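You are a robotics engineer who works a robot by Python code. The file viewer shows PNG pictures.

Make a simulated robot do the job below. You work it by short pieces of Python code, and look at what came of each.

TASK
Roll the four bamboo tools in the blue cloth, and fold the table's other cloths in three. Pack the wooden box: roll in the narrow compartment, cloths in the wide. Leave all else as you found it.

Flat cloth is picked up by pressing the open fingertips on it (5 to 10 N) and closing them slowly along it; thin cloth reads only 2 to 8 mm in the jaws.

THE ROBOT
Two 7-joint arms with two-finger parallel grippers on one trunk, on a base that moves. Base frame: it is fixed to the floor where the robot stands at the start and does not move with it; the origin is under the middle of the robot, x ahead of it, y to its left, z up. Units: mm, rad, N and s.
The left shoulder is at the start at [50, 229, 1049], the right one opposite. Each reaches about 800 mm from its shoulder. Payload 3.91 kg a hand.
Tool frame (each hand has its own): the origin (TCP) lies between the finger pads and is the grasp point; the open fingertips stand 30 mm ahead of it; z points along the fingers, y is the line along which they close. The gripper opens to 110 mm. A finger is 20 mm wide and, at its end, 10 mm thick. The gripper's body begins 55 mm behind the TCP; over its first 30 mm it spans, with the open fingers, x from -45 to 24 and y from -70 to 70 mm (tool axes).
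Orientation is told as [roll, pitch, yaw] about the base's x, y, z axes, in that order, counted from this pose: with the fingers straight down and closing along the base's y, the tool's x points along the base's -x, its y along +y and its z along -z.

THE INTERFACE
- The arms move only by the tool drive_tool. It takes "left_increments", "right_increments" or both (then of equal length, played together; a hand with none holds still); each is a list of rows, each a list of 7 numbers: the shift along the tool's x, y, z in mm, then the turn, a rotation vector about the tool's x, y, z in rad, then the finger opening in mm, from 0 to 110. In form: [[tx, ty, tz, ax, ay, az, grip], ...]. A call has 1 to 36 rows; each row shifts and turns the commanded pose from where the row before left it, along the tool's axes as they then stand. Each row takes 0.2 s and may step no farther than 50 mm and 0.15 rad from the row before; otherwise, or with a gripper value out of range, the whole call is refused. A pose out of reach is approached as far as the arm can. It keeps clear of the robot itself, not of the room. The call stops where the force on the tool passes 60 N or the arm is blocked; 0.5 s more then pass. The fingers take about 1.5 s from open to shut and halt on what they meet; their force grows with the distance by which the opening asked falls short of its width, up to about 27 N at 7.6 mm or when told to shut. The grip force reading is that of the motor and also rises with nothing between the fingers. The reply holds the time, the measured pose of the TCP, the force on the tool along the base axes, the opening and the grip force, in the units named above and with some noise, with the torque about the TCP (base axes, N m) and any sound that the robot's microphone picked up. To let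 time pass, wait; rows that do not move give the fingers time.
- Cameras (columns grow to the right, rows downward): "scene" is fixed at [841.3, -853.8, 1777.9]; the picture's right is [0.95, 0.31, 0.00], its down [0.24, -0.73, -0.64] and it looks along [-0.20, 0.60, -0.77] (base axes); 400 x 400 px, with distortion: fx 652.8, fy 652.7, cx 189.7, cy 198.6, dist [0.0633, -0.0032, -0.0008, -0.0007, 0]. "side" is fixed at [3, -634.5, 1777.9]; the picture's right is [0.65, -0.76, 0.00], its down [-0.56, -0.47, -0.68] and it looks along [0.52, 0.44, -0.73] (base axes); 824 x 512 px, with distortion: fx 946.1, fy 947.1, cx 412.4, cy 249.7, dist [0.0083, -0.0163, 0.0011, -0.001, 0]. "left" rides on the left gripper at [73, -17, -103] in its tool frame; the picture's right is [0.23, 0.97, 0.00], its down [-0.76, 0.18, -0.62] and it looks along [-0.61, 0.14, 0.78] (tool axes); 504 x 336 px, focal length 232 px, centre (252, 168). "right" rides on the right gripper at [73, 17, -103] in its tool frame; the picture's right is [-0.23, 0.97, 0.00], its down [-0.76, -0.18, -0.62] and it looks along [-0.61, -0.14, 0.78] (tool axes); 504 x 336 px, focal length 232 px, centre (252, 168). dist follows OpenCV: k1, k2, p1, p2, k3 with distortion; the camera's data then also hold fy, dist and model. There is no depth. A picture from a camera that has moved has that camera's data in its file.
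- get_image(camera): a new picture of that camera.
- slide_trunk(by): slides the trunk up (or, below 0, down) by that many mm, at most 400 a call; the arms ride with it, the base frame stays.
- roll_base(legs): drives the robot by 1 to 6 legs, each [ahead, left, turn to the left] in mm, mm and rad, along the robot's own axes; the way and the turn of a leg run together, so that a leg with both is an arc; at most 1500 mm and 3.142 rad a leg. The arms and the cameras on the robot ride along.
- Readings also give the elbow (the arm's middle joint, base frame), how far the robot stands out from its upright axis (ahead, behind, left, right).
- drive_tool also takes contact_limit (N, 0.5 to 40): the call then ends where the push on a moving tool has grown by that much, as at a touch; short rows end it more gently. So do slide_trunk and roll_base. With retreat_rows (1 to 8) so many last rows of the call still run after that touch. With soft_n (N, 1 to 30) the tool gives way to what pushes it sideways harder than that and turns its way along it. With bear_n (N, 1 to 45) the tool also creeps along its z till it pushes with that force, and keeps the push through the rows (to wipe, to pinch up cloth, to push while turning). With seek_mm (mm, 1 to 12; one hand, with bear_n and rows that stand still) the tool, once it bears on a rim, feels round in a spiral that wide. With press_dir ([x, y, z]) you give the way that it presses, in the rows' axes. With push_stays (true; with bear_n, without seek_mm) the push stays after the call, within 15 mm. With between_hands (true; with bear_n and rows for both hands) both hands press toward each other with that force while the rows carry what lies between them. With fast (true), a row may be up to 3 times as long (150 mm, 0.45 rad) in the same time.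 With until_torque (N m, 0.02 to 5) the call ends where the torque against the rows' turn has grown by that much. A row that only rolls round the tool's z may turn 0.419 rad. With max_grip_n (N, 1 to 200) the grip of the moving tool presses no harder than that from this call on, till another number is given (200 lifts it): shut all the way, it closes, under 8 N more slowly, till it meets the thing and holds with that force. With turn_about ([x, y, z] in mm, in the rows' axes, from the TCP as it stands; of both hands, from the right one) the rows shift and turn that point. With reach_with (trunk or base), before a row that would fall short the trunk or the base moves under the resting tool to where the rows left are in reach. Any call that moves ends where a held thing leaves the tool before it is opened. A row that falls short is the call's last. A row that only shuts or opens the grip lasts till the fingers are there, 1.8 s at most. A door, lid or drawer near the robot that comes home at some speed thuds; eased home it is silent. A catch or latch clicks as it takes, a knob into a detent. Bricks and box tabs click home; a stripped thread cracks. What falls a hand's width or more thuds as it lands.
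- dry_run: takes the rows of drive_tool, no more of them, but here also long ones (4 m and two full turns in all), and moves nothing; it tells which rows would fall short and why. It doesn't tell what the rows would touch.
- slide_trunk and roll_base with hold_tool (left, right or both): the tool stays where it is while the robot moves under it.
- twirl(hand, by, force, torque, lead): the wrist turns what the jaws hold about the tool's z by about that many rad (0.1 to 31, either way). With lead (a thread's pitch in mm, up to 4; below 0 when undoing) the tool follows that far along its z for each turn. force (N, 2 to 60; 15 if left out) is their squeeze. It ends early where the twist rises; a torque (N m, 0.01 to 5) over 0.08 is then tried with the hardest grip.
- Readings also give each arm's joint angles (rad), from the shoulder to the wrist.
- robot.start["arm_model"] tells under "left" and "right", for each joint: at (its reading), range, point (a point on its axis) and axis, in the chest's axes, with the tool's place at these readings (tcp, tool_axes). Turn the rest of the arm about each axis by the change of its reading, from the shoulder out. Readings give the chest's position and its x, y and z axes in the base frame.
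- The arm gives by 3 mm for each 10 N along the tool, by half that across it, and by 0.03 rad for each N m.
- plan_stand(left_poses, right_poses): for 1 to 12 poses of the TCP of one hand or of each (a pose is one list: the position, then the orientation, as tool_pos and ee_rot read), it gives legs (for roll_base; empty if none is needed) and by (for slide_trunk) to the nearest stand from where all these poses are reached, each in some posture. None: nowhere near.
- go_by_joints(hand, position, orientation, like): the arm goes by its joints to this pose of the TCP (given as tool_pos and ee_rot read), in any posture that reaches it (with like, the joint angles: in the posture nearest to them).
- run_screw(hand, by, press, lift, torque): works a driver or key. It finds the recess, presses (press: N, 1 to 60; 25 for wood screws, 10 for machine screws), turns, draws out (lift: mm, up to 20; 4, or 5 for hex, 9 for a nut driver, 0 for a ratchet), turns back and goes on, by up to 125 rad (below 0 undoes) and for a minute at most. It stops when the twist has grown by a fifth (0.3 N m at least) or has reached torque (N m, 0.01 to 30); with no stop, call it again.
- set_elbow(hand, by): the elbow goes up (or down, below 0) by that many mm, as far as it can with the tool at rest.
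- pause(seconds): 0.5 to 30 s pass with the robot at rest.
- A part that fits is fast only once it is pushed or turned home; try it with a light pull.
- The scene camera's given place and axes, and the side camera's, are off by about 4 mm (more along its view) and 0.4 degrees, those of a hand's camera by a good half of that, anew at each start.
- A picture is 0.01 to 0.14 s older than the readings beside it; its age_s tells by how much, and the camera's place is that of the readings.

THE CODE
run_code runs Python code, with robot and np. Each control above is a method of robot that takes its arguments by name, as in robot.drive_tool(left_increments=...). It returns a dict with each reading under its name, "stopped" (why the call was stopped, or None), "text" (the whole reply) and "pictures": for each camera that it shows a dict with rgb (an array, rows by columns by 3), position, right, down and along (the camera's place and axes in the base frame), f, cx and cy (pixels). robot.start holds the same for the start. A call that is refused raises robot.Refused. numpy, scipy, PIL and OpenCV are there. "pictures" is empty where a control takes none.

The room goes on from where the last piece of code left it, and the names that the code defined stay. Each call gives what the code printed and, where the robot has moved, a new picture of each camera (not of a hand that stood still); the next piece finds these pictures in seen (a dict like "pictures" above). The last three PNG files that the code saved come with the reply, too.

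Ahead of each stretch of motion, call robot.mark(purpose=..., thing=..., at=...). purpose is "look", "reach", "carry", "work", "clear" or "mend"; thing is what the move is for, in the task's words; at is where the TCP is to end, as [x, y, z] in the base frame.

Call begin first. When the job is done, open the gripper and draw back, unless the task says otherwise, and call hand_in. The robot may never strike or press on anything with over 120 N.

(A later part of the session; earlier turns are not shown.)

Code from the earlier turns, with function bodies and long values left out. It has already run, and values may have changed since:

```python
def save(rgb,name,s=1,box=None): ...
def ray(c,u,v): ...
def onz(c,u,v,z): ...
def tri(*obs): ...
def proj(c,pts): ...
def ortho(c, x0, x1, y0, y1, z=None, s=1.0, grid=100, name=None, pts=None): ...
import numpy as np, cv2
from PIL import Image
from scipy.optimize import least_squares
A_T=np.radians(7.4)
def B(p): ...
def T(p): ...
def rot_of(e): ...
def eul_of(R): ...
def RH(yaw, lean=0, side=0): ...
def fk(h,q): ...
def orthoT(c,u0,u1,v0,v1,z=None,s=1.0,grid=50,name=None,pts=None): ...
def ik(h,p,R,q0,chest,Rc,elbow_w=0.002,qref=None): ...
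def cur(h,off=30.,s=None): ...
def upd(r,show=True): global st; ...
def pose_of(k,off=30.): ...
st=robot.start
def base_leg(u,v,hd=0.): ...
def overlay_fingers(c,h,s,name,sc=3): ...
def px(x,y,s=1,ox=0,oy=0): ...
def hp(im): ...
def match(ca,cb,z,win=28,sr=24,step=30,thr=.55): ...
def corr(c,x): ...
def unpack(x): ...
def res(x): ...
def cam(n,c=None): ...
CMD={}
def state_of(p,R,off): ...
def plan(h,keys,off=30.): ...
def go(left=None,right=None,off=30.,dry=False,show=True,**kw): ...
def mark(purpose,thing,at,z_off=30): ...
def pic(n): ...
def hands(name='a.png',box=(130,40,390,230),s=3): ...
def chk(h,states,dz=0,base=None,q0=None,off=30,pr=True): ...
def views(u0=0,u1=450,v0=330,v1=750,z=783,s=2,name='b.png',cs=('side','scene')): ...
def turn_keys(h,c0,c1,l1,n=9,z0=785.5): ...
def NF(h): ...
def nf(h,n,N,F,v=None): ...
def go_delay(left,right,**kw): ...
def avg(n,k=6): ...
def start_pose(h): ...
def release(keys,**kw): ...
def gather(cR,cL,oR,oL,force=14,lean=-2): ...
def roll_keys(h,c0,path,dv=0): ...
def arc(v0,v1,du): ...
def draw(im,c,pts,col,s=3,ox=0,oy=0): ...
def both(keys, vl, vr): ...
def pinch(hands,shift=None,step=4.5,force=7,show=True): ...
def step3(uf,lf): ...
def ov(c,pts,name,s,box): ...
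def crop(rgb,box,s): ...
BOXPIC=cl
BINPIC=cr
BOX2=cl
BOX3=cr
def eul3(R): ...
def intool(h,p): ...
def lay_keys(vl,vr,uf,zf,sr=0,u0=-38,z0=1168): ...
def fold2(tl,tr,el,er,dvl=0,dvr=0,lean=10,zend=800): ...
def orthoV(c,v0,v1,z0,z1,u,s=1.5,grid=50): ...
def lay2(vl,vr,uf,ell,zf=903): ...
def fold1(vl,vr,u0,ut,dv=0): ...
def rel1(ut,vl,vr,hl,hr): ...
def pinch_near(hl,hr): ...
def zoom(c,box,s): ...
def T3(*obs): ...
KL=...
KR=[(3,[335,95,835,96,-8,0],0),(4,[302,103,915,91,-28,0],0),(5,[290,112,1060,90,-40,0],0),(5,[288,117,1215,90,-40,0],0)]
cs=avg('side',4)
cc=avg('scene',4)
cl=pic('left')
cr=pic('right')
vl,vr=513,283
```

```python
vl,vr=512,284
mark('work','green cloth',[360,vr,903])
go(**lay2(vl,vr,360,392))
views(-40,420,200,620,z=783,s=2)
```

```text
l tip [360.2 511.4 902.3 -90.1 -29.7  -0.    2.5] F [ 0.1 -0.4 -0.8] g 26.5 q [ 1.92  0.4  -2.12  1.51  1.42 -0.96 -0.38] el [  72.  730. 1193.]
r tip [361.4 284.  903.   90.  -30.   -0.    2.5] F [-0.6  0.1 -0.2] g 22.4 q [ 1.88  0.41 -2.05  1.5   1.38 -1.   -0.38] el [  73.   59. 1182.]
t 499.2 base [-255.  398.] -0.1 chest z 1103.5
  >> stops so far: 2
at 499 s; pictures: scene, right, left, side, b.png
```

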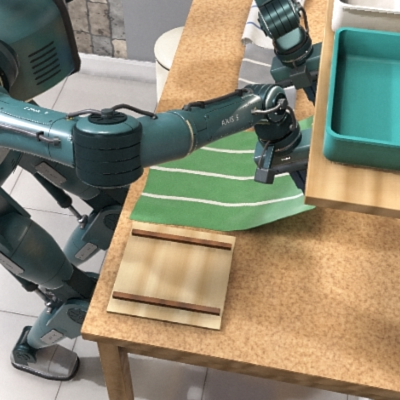

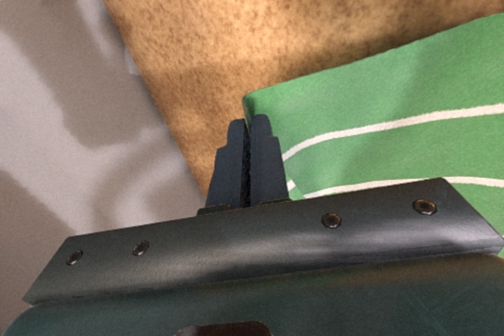

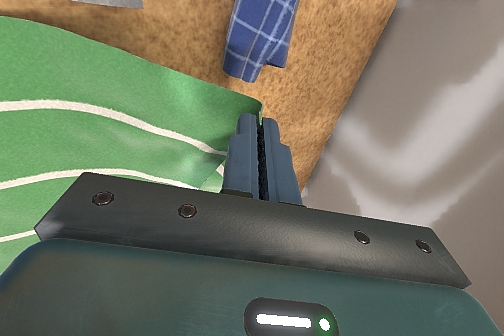

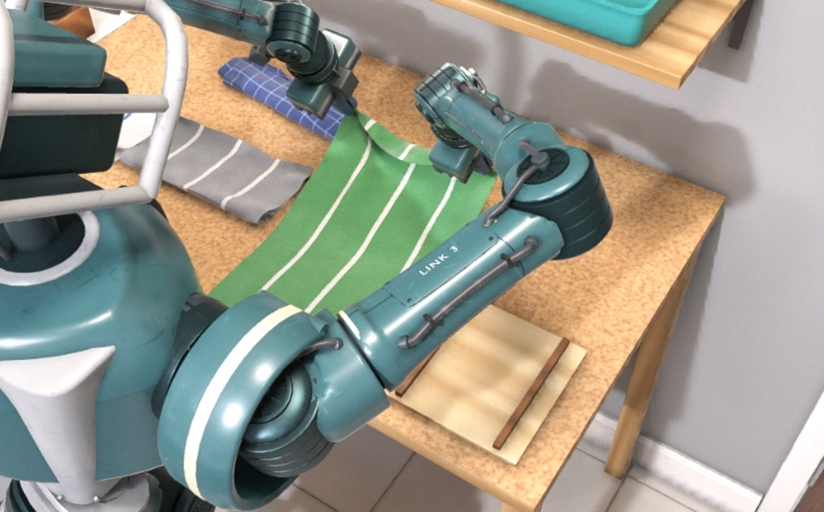

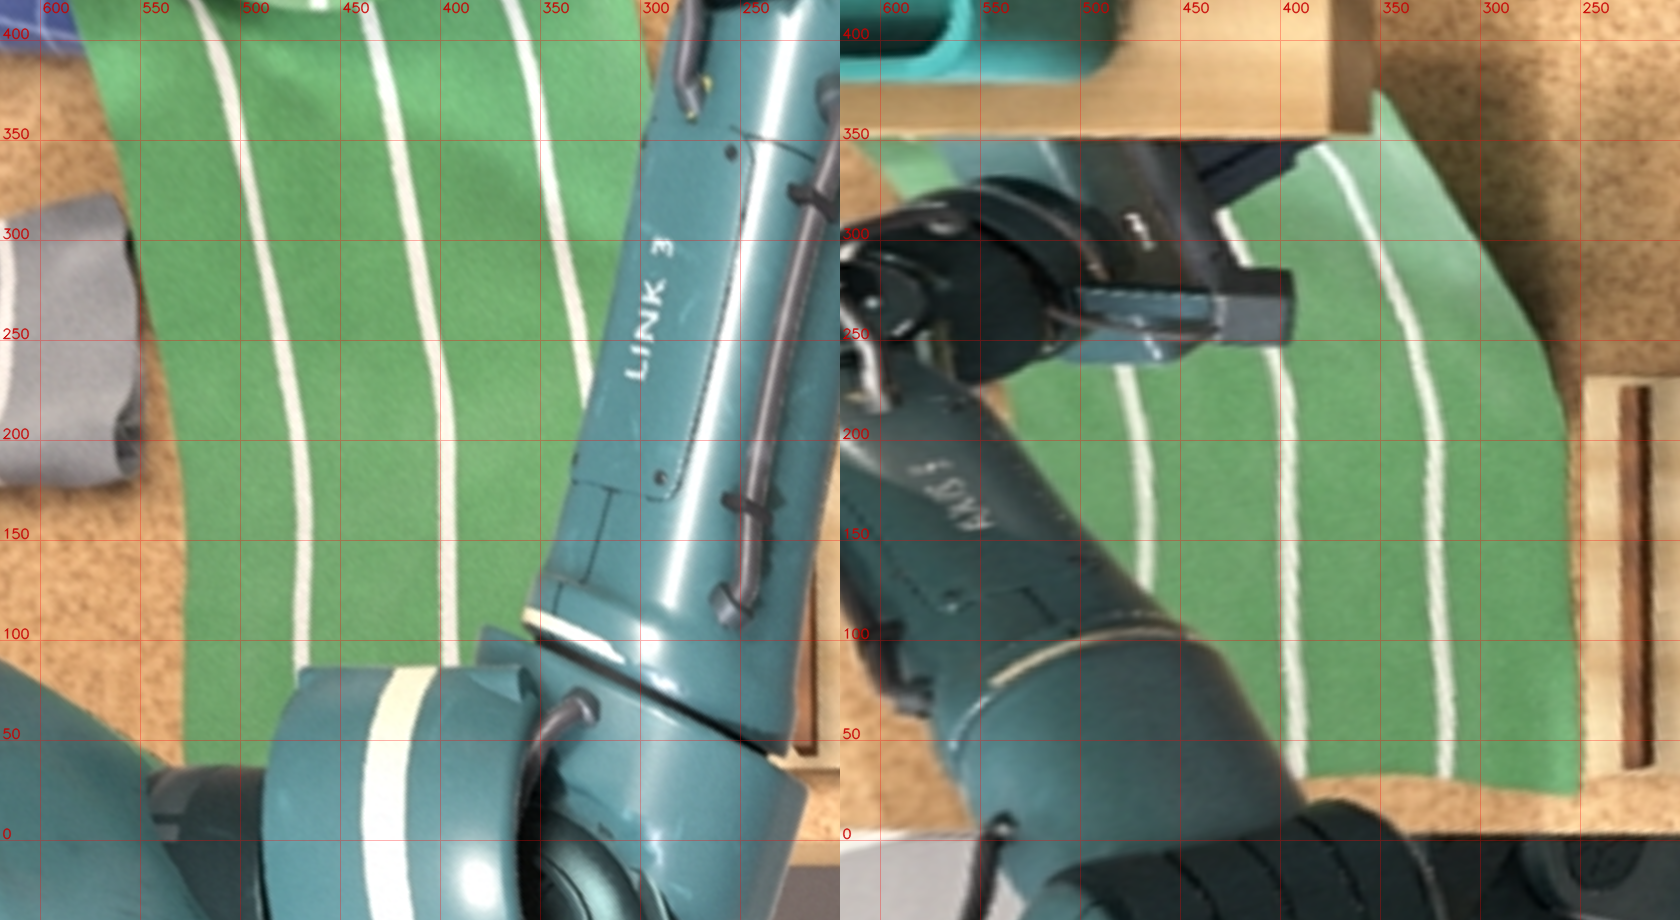

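```python
mark('work','green cloth',[203,280,799])
go(**fold1(vl,vr,362,204,-4))
views(-20,400,200,620,z=783,s=2)
hands('a.png',box=(60,0,450,230),s=2)
```

```text
l tip [203.9 507.3 798.7 -90.  -25.1  -0.1   2.5] F [ 0.   0.1 -0.4] g 27.0 q [ 1.79  0.5  -2.2   2.03  1.01 -1.04  0.18] el [  68.  760. 1155.]
r tip [203.3 279.9 797.8  90.  -25.1  -0.    2.5] F [-0.5  0.1 -0.4] g 22.1 q [ 1.78  0.53 -2.18  2.04  1.   -1.05  0.16] el [  66.   26. 1151.]
t 502.2 base [-255.  398.] -0.1 chest z 1104.7
  >> stops so far: 2
at 502 s; pictures: scene, right, left, side, b.png, a.png
```

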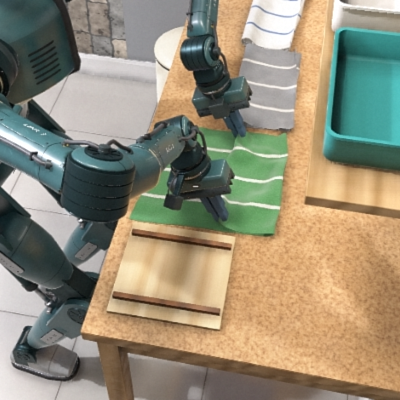

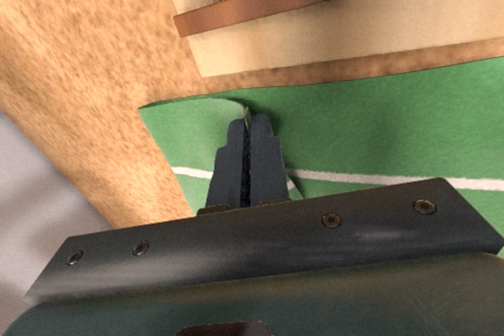

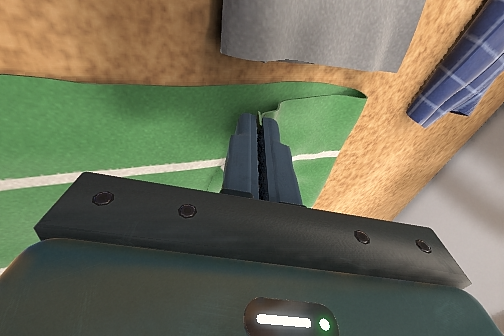

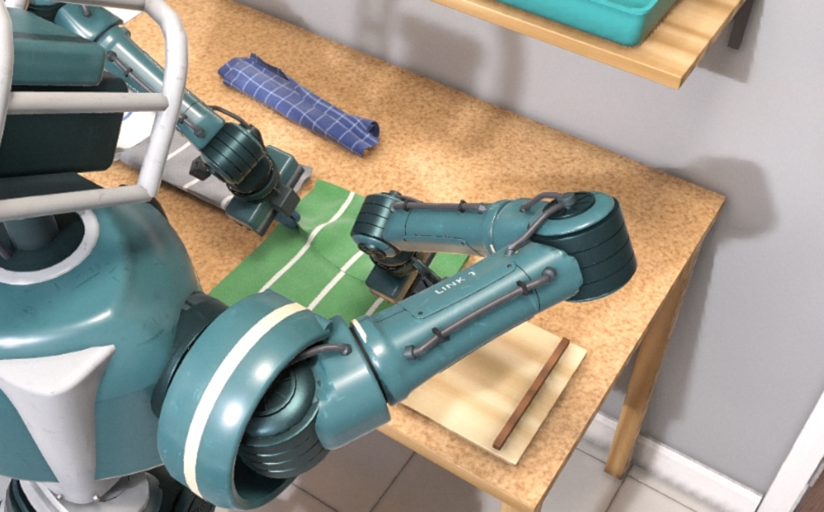

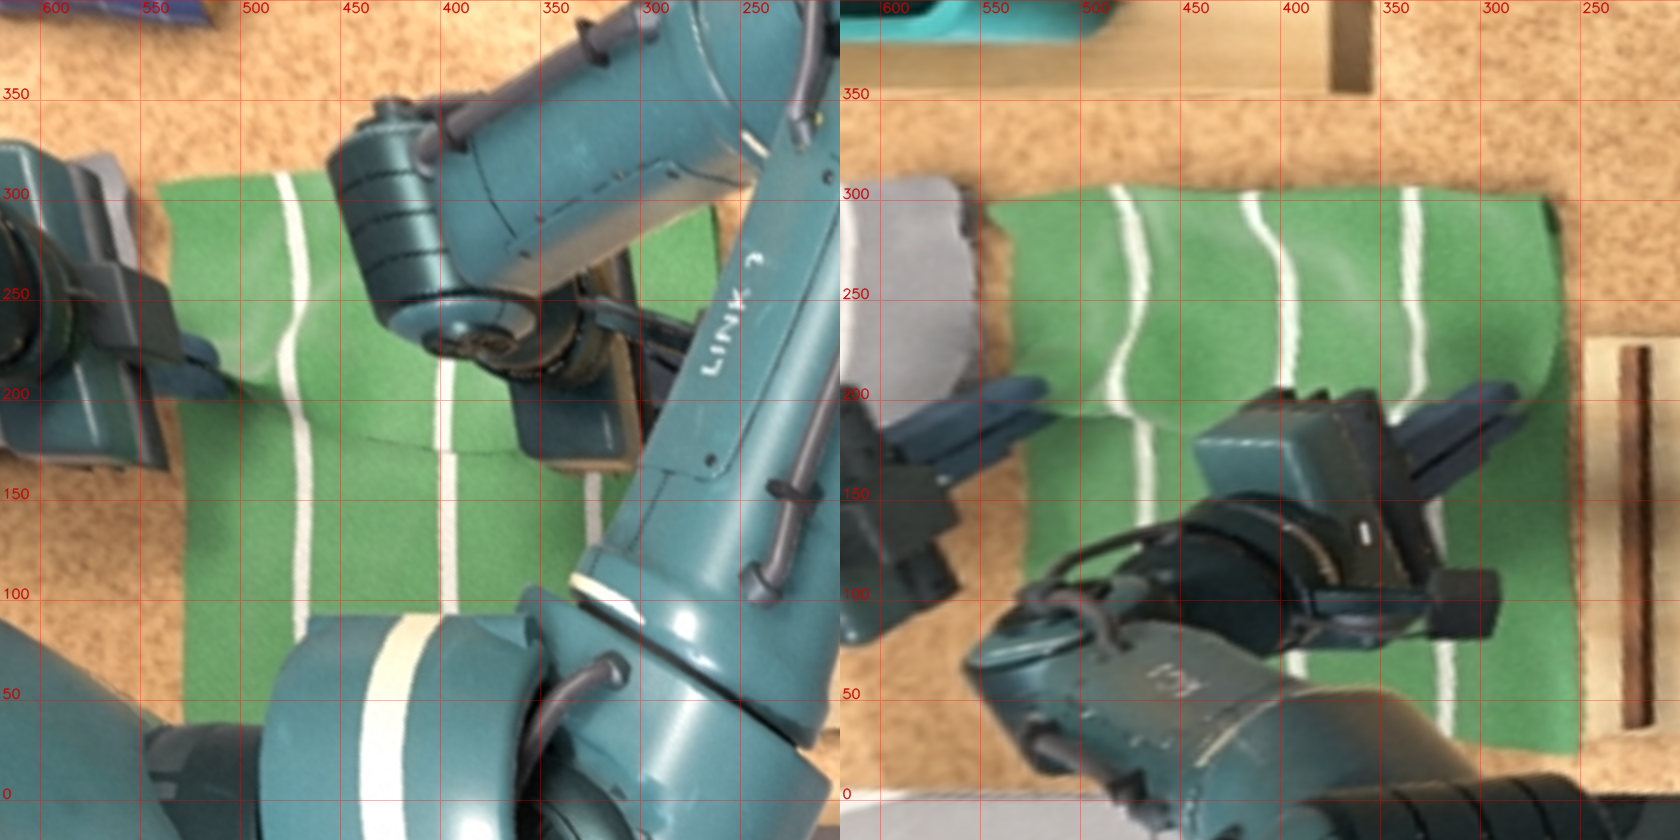

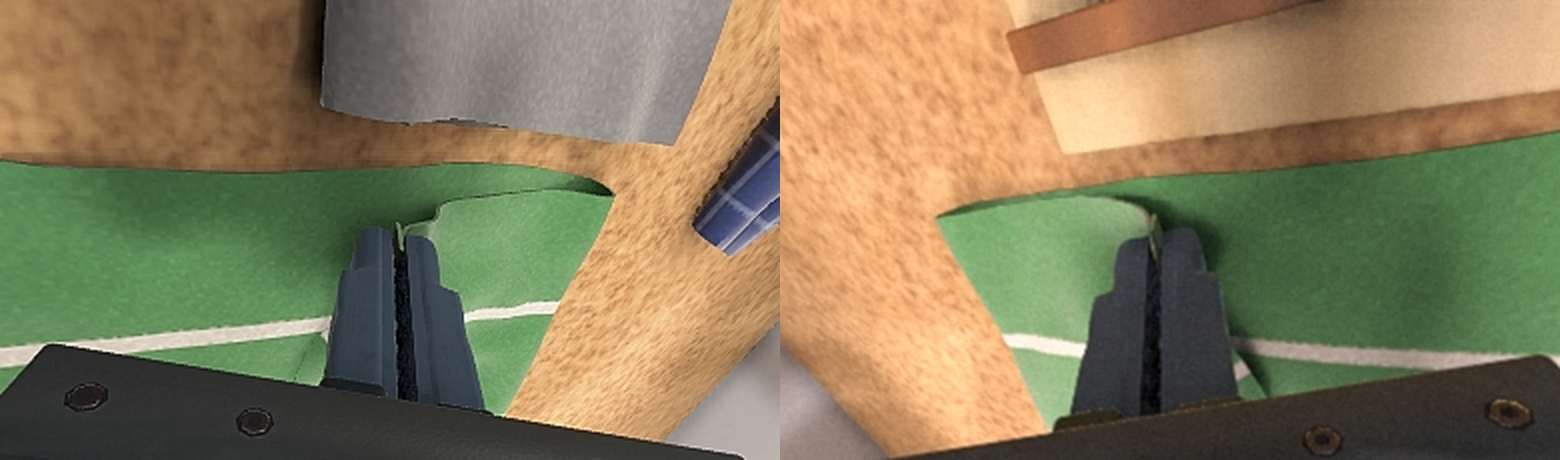

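```python
mark('reach','green cloth',[42,269,803])
release(rel1(204,507.5,280,(46,510),(42,269)))
cr=avg('right',3);cl=avg('left',3)
Image.fromarray(np.hstack([orthoT(cl,0,240,440,570,z=783,s=3.5,grid=20),orthoT(cr,0,240,220,350,z=783,s=3.5,grid=20)])).save('b.png')
```

```text
l tip [ 46.7 510.6 803.6 -90.   -0.2   0.3  35.9] F [-0.6 -0.1 -0.1] g 0.0 q [ 1.83  0.57 -2.15  2.29  1.44 -1.09  0.12] el [  57.  778. 1163.]
r tip [ 41.8 268.9 803.4  89.9   0.1  -0.1  36.5] F [ 0.   0.1 -1. ] g 0.0 q [ 1.83  0.62 -2.16  2.32  1.43 -1.11  0.1 ] el [  50.    1. 1159.]
t 505.4 base [-255.  398.] -0.1 chest z 1103.7
  >> stops so far: 2
at 505 s; pictures: scene, right, left, side, b.png
```

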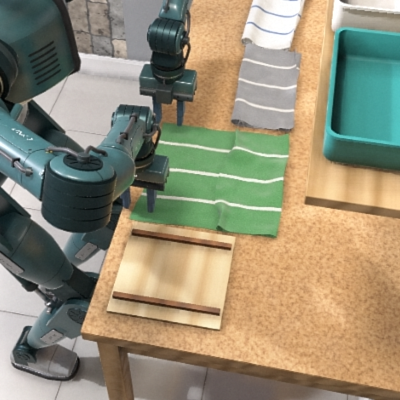

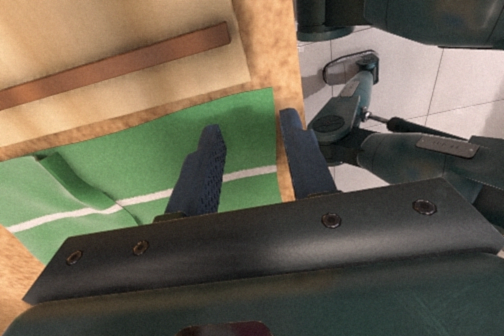

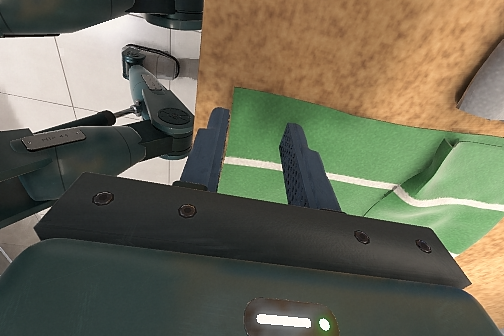

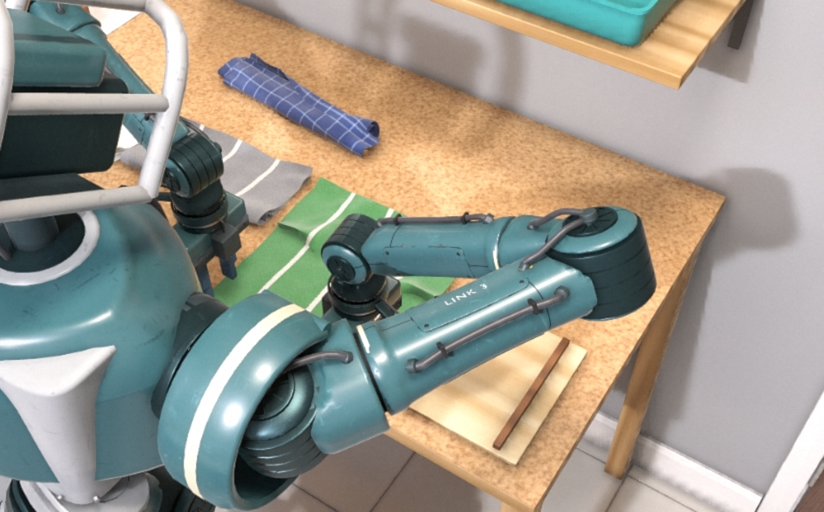

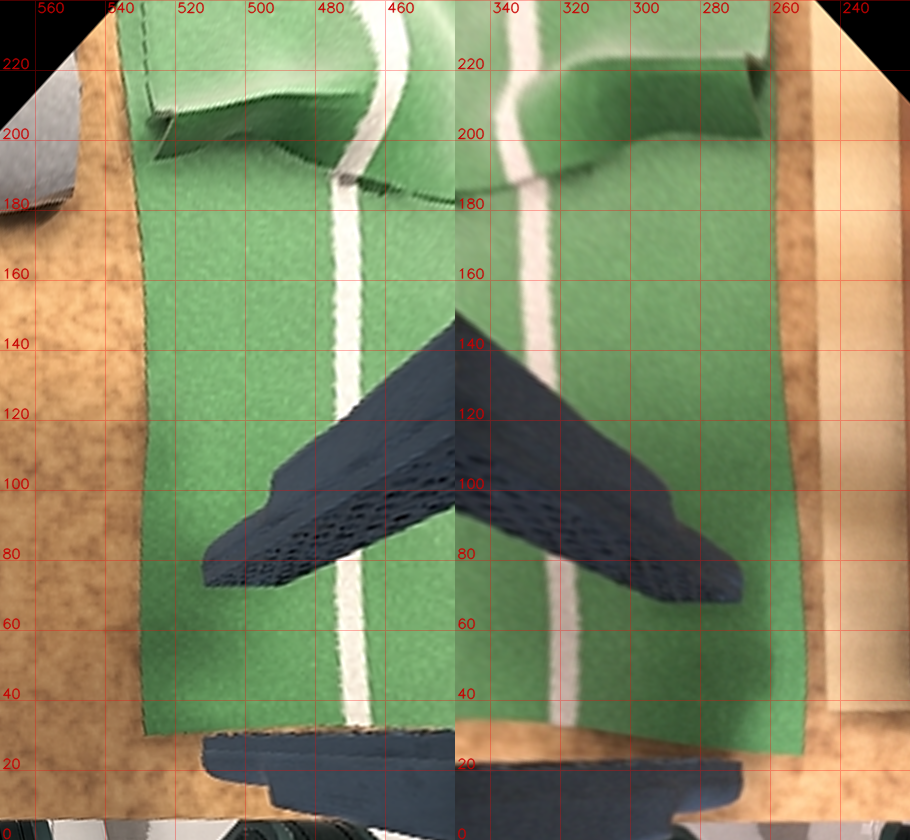

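```python
mark('work','green cloth',[273,276,799])
ok=pinch_near((44,511),(40,268))
print(ok)
if ok:
    go(**fold2(cur('left'),cur('right'),274,273,3,8,zend=800))
views(100,400,200,620,z=786,s=2)
hands('a.png',box=(60,0,450,230),s=2)
```

```text
l tip [ 55.6 510.4 782.9 -90.    0.1  -0.    2.5] F [-2.2  0.1  6.2] g 21.8 q [ 1.79  0.54 -2.19  2.23  1.41 -1.06  0.1 ] el [  63.  770. 1153.]
r tip [ 51.8 268.1 782.3  90.2  -0.2   0.1   2.5] F [-2.4  0.9  4.4] g 19.6 q [ 1.78  0.6  -2.2   2.26  1.38 -1.07  0.09] el [  55.    7. 1150.]
t 509.5 base [-255.  398.] -0.1 chest z 1104.3
  >> stops so far: 2
True
l tip [274.6 513.9 799.8 -90.2   9.9  -0.    2.5] F [-0.8 -0.1 -0.2] g 21.8 q [ 1.64  0.29 -2.01  1.12  1.95 -1.35 -0.84] el [  95.  697. 1114.]
r tip [273.4 276.2 799.4  90.    9.9   0.1   2.5] F [-0.2 -0.2 -0.6] g 19.6 q [ 1.62  0.3  -1.99  1.13  1.92 -1.36 -0.83] el [  95.   92. 1111.]
t 512.4 base [-255.  398.] -0.1 chest z 1103.5
  >> stops so far: 2
at 513 s; pictures: scene, right, left, side, b.png, a.png
```

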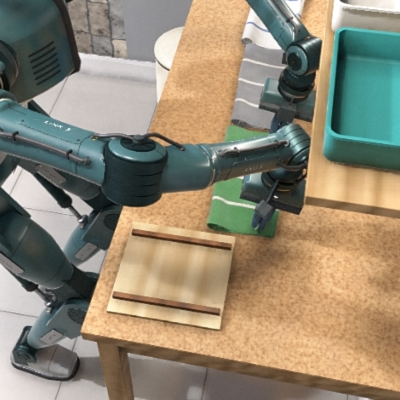

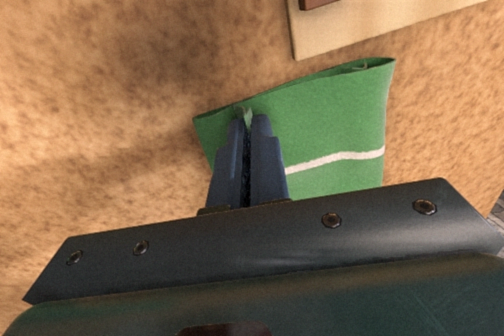

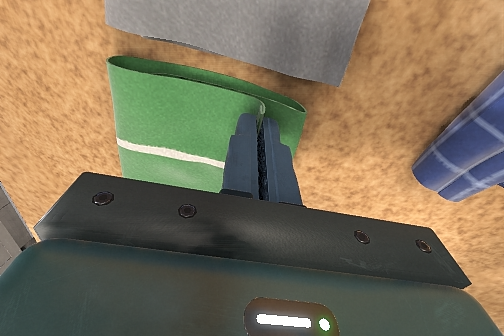

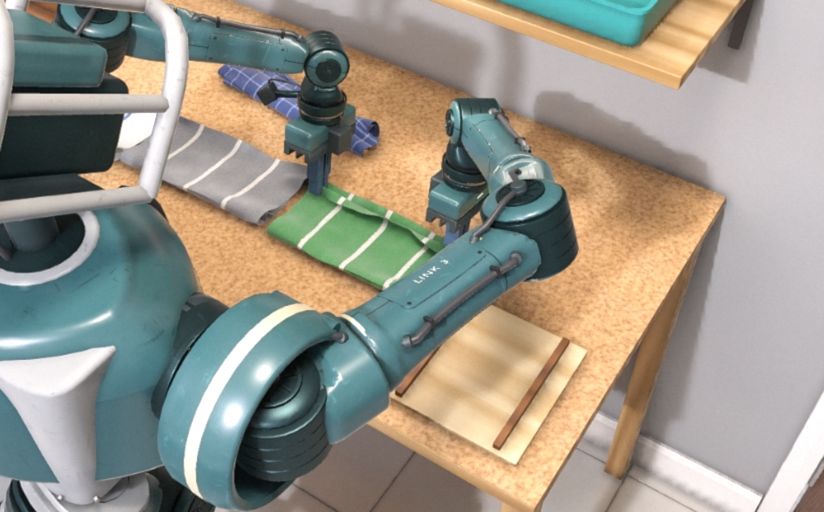

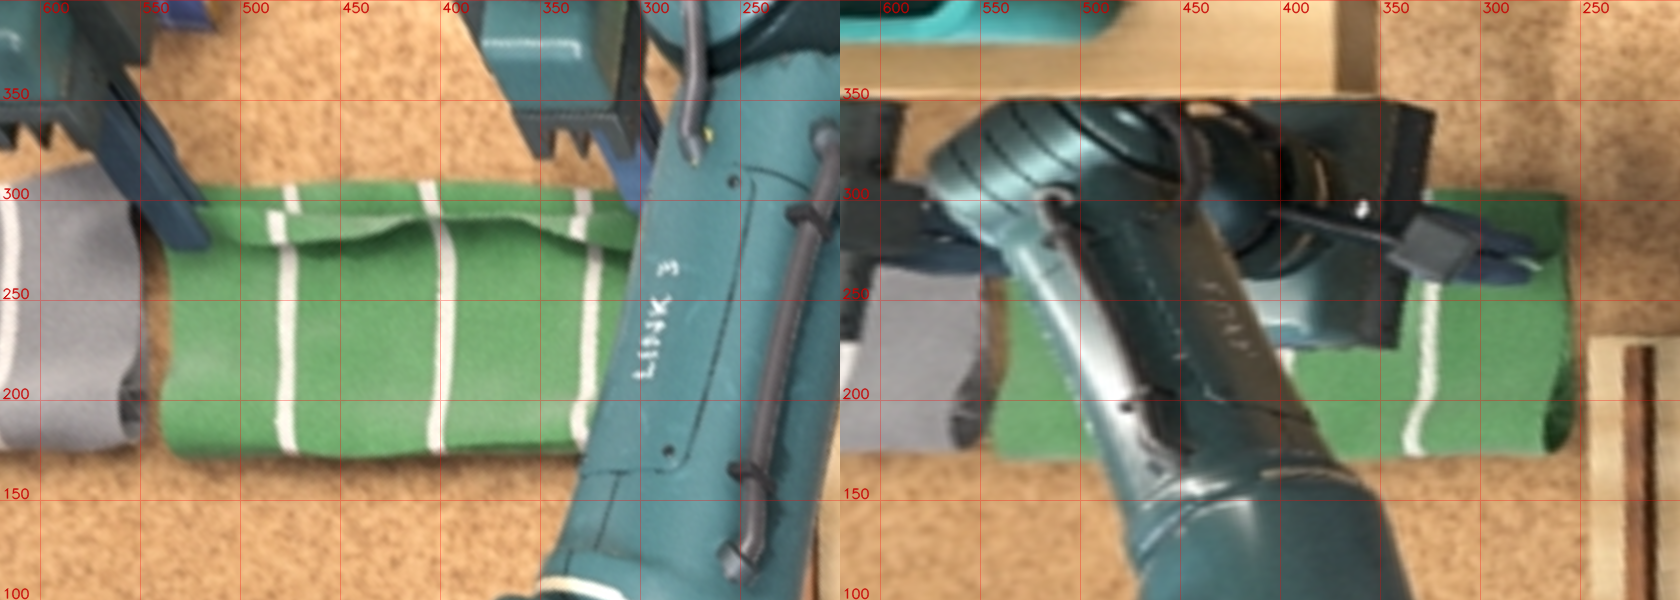

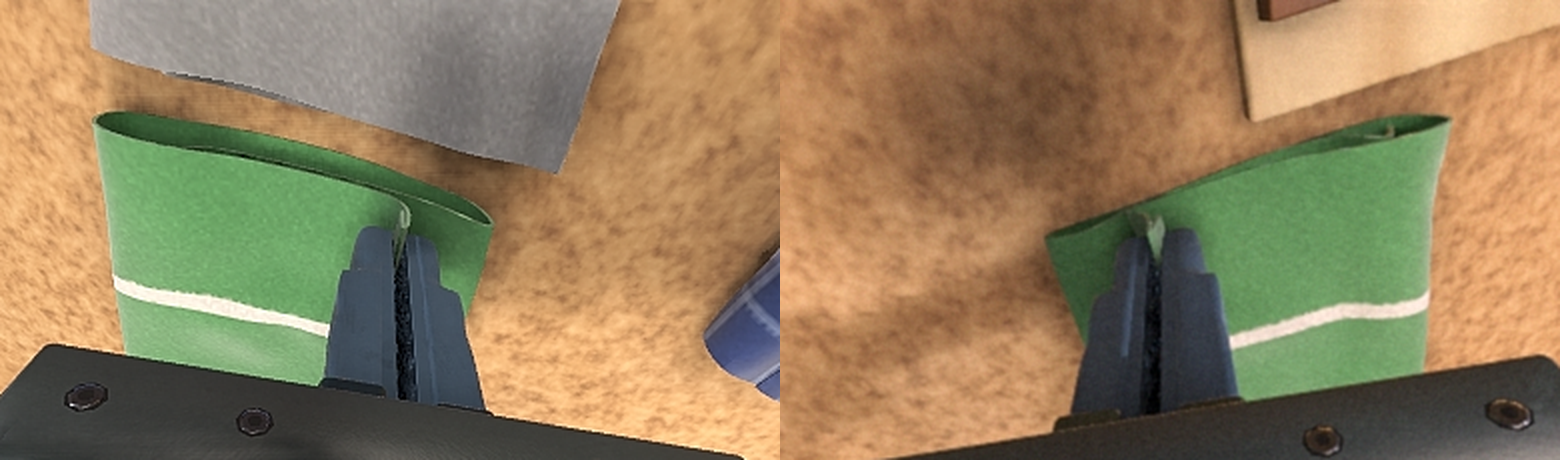

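```python
cc=avg('scene',6);cs=avg('side',4)
Image.fromarray(zoom(cc,(110,0,230,130),7)).save('a.png')
Image.fromarray(zoom(cs,(0,0,200,200),5)).save('b.png')
print(st['stands out'],st['trunk travel left (down, up)'])
am=robot.start['arm_model']
print({k:(np.round(v,2).tolist() if not isinstance(v,(list,dict)) else '') for k,v in am['left'].items()} if isinstance(am['left'],dict) else am['left'])
print(am['left'])
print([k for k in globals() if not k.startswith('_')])
```

```text
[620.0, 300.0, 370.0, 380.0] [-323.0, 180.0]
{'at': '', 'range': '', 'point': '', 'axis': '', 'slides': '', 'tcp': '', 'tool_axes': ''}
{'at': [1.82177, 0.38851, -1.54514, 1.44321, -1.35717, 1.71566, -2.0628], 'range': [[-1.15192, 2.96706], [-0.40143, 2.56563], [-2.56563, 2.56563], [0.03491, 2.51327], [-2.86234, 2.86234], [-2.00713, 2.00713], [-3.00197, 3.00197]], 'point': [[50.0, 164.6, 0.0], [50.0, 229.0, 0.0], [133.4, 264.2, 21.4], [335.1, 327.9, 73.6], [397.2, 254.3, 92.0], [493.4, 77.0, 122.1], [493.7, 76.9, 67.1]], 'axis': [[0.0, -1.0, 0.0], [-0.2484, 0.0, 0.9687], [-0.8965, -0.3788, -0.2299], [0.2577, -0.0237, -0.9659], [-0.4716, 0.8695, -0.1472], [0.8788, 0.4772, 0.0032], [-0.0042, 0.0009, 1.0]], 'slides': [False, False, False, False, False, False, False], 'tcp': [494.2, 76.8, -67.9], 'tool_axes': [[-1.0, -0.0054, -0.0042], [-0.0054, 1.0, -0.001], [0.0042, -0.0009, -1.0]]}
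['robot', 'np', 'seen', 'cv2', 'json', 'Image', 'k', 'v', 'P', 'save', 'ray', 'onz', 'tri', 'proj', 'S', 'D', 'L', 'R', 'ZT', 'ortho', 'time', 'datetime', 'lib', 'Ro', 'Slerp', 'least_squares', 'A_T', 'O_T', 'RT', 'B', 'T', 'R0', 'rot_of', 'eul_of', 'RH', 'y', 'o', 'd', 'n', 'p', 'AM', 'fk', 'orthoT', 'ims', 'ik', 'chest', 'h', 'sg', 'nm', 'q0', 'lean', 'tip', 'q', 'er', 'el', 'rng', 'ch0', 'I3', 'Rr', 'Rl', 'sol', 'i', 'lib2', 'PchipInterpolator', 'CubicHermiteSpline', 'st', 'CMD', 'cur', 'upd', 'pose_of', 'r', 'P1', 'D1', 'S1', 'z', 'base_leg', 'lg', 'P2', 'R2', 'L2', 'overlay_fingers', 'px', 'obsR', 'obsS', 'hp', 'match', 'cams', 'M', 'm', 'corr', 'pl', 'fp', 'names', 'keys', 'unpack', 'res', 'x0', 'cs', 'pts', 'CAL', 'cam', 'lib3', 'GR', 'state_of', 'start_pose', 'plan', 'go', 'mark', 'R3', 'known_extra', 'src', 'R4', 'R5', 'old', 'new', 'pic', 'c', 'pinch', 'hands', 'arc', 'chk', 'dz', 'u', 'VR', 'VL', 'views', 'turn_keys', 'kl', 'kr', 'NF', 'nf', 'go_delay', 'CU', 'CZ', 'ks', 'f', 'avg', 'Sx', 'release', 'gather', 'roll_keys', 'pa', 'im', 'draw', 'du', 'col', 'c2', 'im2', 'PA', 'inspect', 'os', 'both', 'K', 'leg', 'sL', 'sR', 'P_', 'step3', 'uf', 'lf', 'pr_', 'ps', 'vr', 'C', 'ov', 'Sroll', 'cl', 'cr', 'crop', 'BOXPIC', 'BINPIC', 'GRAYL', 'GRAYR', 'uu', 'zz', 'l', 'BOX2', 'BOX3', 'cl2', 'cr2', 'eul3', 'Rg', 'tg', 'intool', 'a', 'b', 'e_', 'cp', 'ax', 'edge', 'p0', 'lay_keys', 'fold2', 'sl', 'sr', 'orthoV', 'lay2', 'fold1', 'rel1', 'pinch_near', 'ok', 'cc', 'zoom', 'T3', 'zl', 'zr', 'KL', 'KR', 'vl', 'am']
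at 513 s; pictures: a.png, b.png
```

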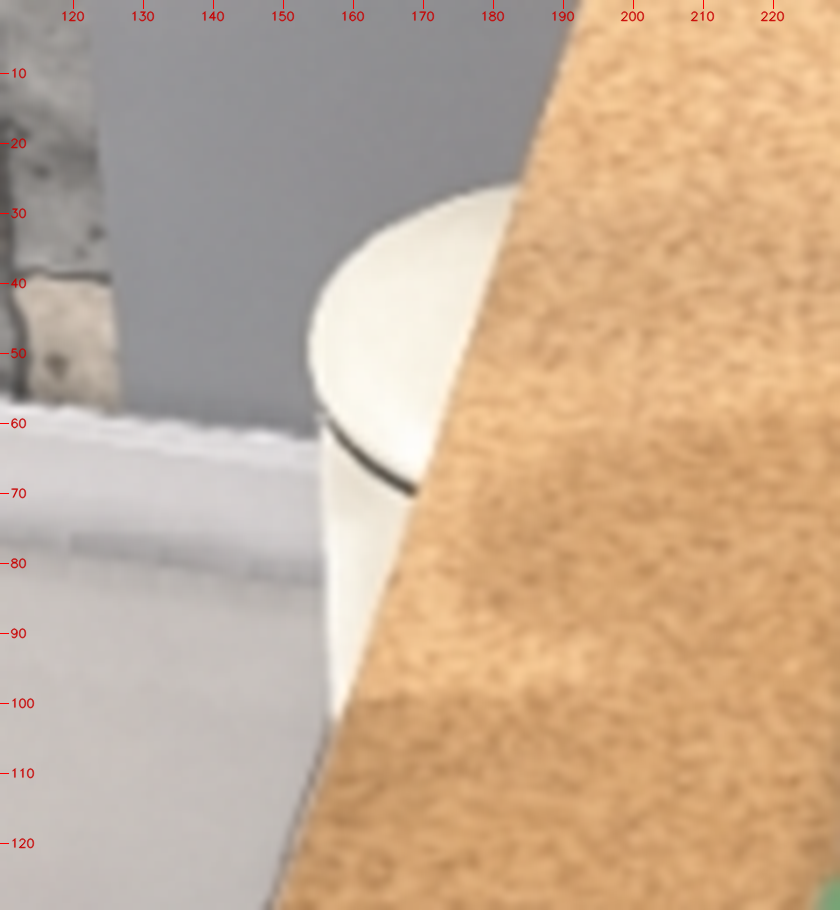

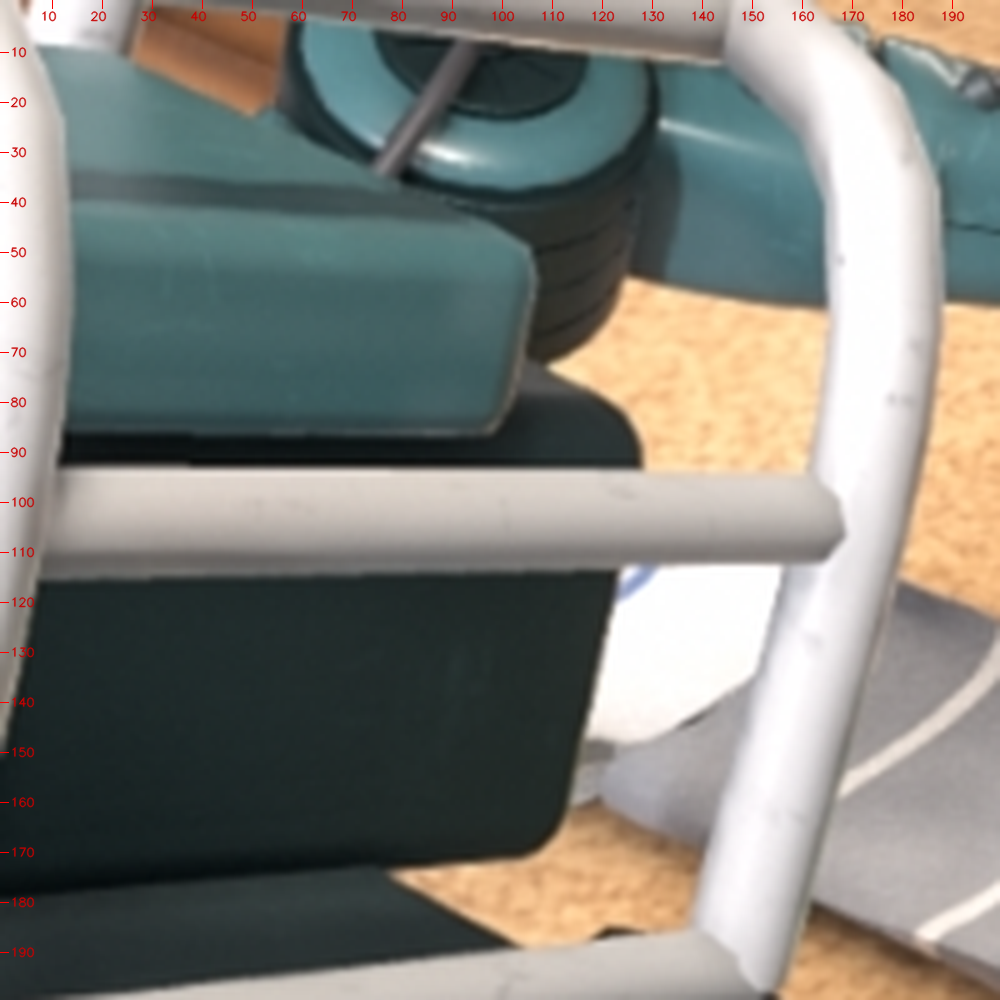

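```python
for n in ('BOXPIC','BINPIC','BOX2','BOX3'):
    c=globals()[n]; print(n,type(c), T(c['position']).round() if isinstance(c,dict) and 'position' in c else '')
def up(c,s=2): return np.array(Image.fromarray(np.clip(c['rgb'],0,255).astype(np.uint8)).resize((int(c['rgb'].shape[1]*s),int(c['rgb'].shape[0]*s)),Image.LANCZOS))
Image.fromarray(np.vstack([np.hstack([up(BOXPIC,1.8),up(BINPIC,1.8)]),np.hstack([up(BOX2,1.8),up(BOX3,1.8)])])).save('a.png')
```

```text
BOXPIC <class 'dict'> [ -28.  997. 1083.]
BINPIC <class 'dict'> [  48.  773. 1038.]
BOX2 <class 'dict'> [  40. 1039. 1395.]
BOX3 <class 'dict'> [ 118.  753. 1043.]
at 513 s; pictures: a.png
```

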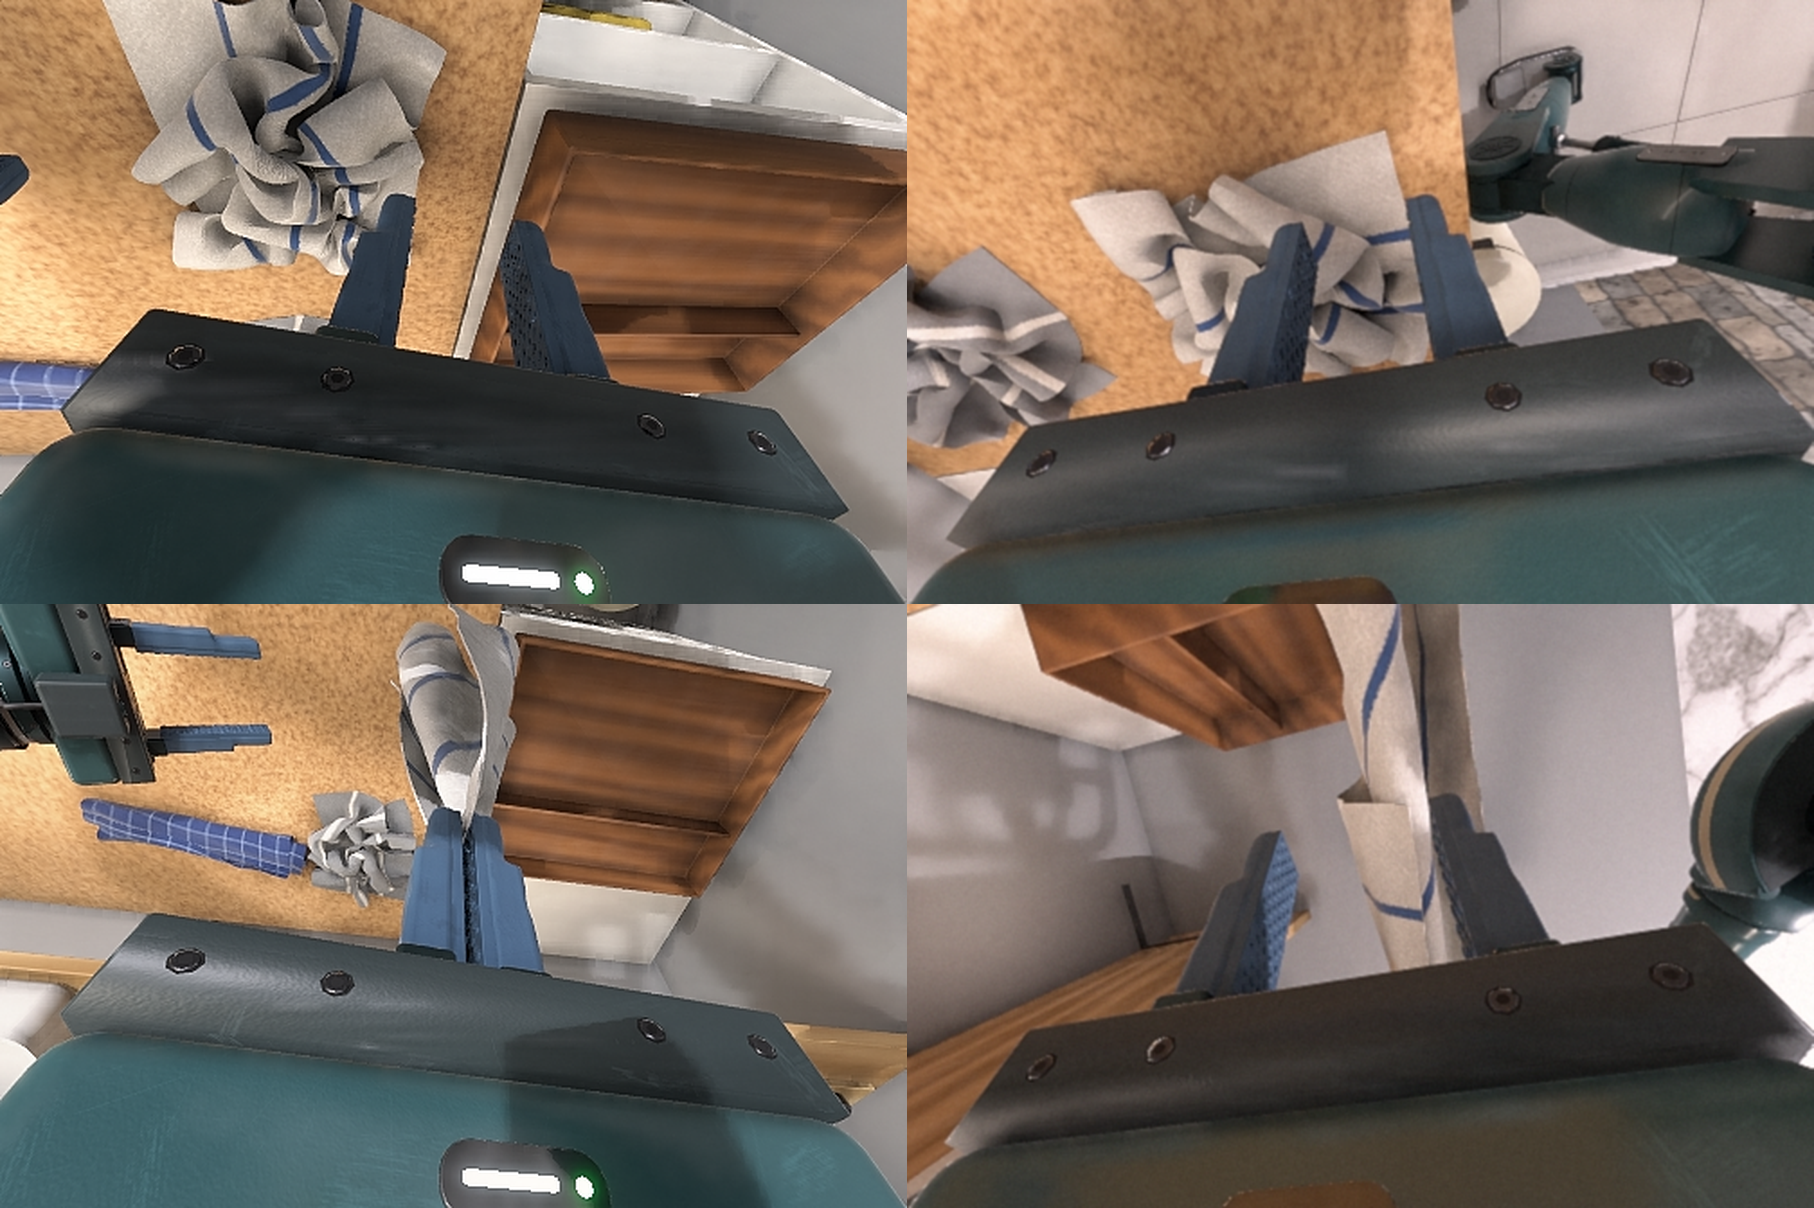

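```python
Image.fromarray(zoom(BINPIC,(290,10,400,200),6)).save('a.png')
Image.fromarray(zoom(BOX2,(255,0,400,40),9)).save('b.png')
for z in (250,300,350,400,450):
    print(z,[T(onz(cc,*p,z))[:2].round().tolist() for p in [(183,26),(170,29.5),(158,38),(153.7,49),(157,60),(169,70)]])
print([T(onz(cc,*p,0))[:2].round().tolist() for p in [(110,76),(155,82)]])
```

```text
250 [[-145.0, 1614.0], [-190.0, 1582.0], [-224.0, 1520.0], [-225.0, 1452.0], [-198.0, 1391.0], [-143.0, 1344.0]]
300 [[-131.0, 1545.0], [-175.0, 1514.0], [-207.0, 1455.0], [-208.0, 1388.0], [-183.0, 1329.0], [-129.0, 1284.0]]
350 [[-117.0, 1476.0], [-159.0, 1446.0], [-191.0, 1389.0], [-192.0, 1324.0], [-167.0, 1268.0], [-115.0, 1224.0]]
400 [[-103.0, 1407.0], [-144.0, 1378.0], [-174.0, 1323.0], [-175.0, 1261.0], [-151.0, 1206.0], [-101.0, 1163.0]]
450 [[-89.0, 1338.0], [-128.0, 1310.0], [-158.0, 1257.0], [-158.0, 1197.0], [-135.0, 1144.0], [-87.0, 1103.0]]
[[-446.0, 1557.0], [-253.0, 1557.0]]
at 513 s; pictures: a.png, b.png
```

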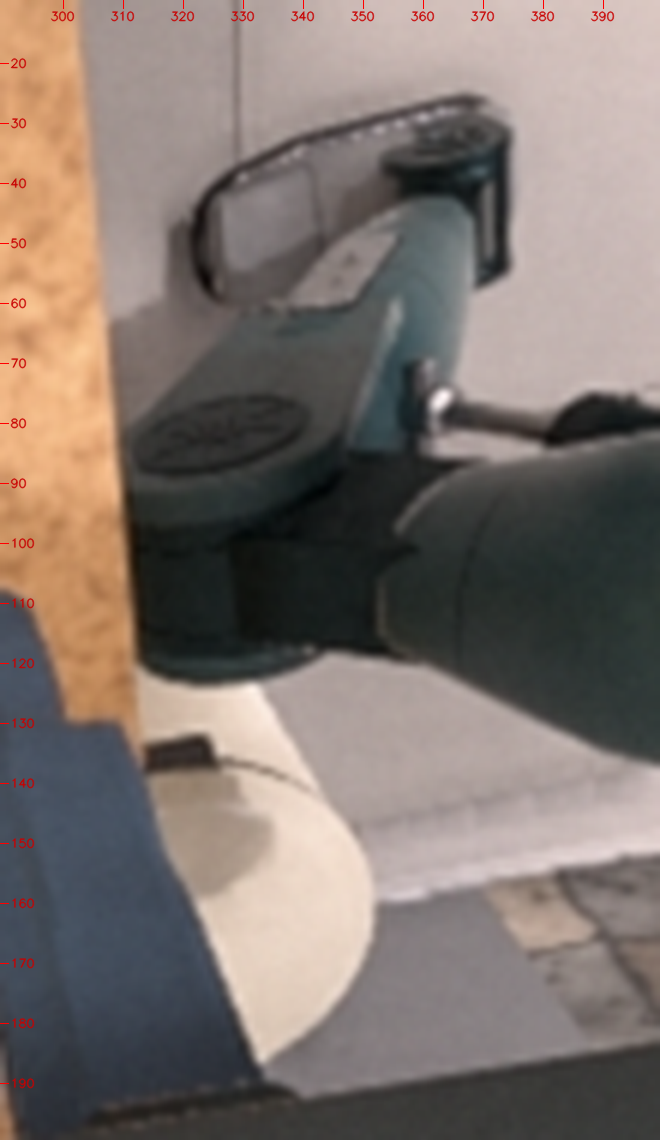

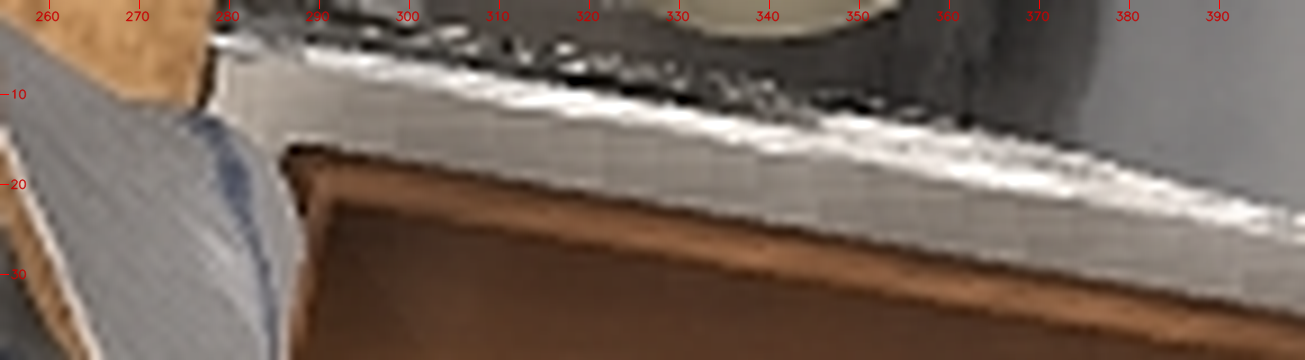

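```python
A_=[(183,26),(170,29.5),(158,38),(153.7,49),(157,60),(169,70)]
B_=[(326,136.3),(340,141),(348,150),(352,161),(349,173),(341,182),(333,186.5)]
def rs(x):
    u,v,r,z=x
    return [np.hypot(*(T(onz(cc,*p,z))[:2]-[u,v]))-r for p in A_]+[np.hypot(*(T(onz(BINPIC,*p,z))[:2]-[u,v]))-r for p in B_]
s_=least_squares(rs,[-50,1290,130,380]);print(s_.x.round(),np.round(s_.fun,1))
print('black tab',T(onz(BINPIC,318,135,s_.x[3])).round())
print('wall foot',[T(onz(BINPIC,*p,0))[:2].round().tolist() for p in [(350,147.5),(399,138)]])
print('cabinet front',[T(onz(BOX2,*p,780))[:2].round().tolist() for p in [(279,4),(398,23)]], 'lid', T(onz(BOX2,340,4,s_.x[3])).round())
```

```text
[ -59. 1370.  140.  335.] [ 0.4  1.5  1.  -0.6 -0.1  1.6  0.6 -0.5 -3.9  0.2  2.8  1.1 -4.2]
black tab [ -81. 1226.  335.]
wall foot [[-305.0, 1558.0], [-550.0, 1555.0]]
cabinet front [[67.0, 1101.0], [63.0, 1375.0]] lid [  54. 1371.  335.]
at 513 s; pictures: none, as the robot has not moved
```

```python
ims=[]
for n in ('cl2','cr2','GRAYL','GRAYR'):
    c=globals()[n]; print(n,T(c['position']).round()); ims.append(up(c,1.6))
Image.fromarray(np.vstack([np.hstack(ims[:2]),np.hstack(ims[2:])])).save('a.png')
Image.fromarray(np.hstack([orthoT(c,-600,200,800,1600,z=10,s=1,grid=100) for c in (BINPIC,cc)])).save('b.png')
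def P6(s):
    p,R_=pose_of(s,30); return [*map(float,p),*map(float,eul_of(R_))]
for L_,R_ in (([347,1450,797,-90,-25,-10],[347,1235,797,90,-25,-15]),([270,1430,800,-90,-20,-8],[270,1200,800,90,-20,-10]),([347,1450,797,-90,0,0],[347,1235,797,90,0,0])):
    r_=robot.plan_stand(left_poses=[P6(L_)],right_poses=[P6(R_)]); print({k:v for k,v in r_.items() if k in ('legs','by','text')})
print(st['robot x, y, heading'],A_T)
```

```text
cl2 [  40. 1039. 1395.]
cr2 [ 118.  753. 1043.]
GRAYL [  14. 1101. 1271.]
GRAYR [  14.  725. 1270.]
{'text': 'legs: None\nby: None', 'legs': None, 'by': None}
{'text': 'legs: None\nby: None', 'legs': None, 'by': None}
{'text': 'legs: None\nby: None', 'legs': None, 'by': None}
[192.6, -39.4, 0.128] 0.1291543646475804
at 513 s; pictures: scene, side, a.png, b.png
```

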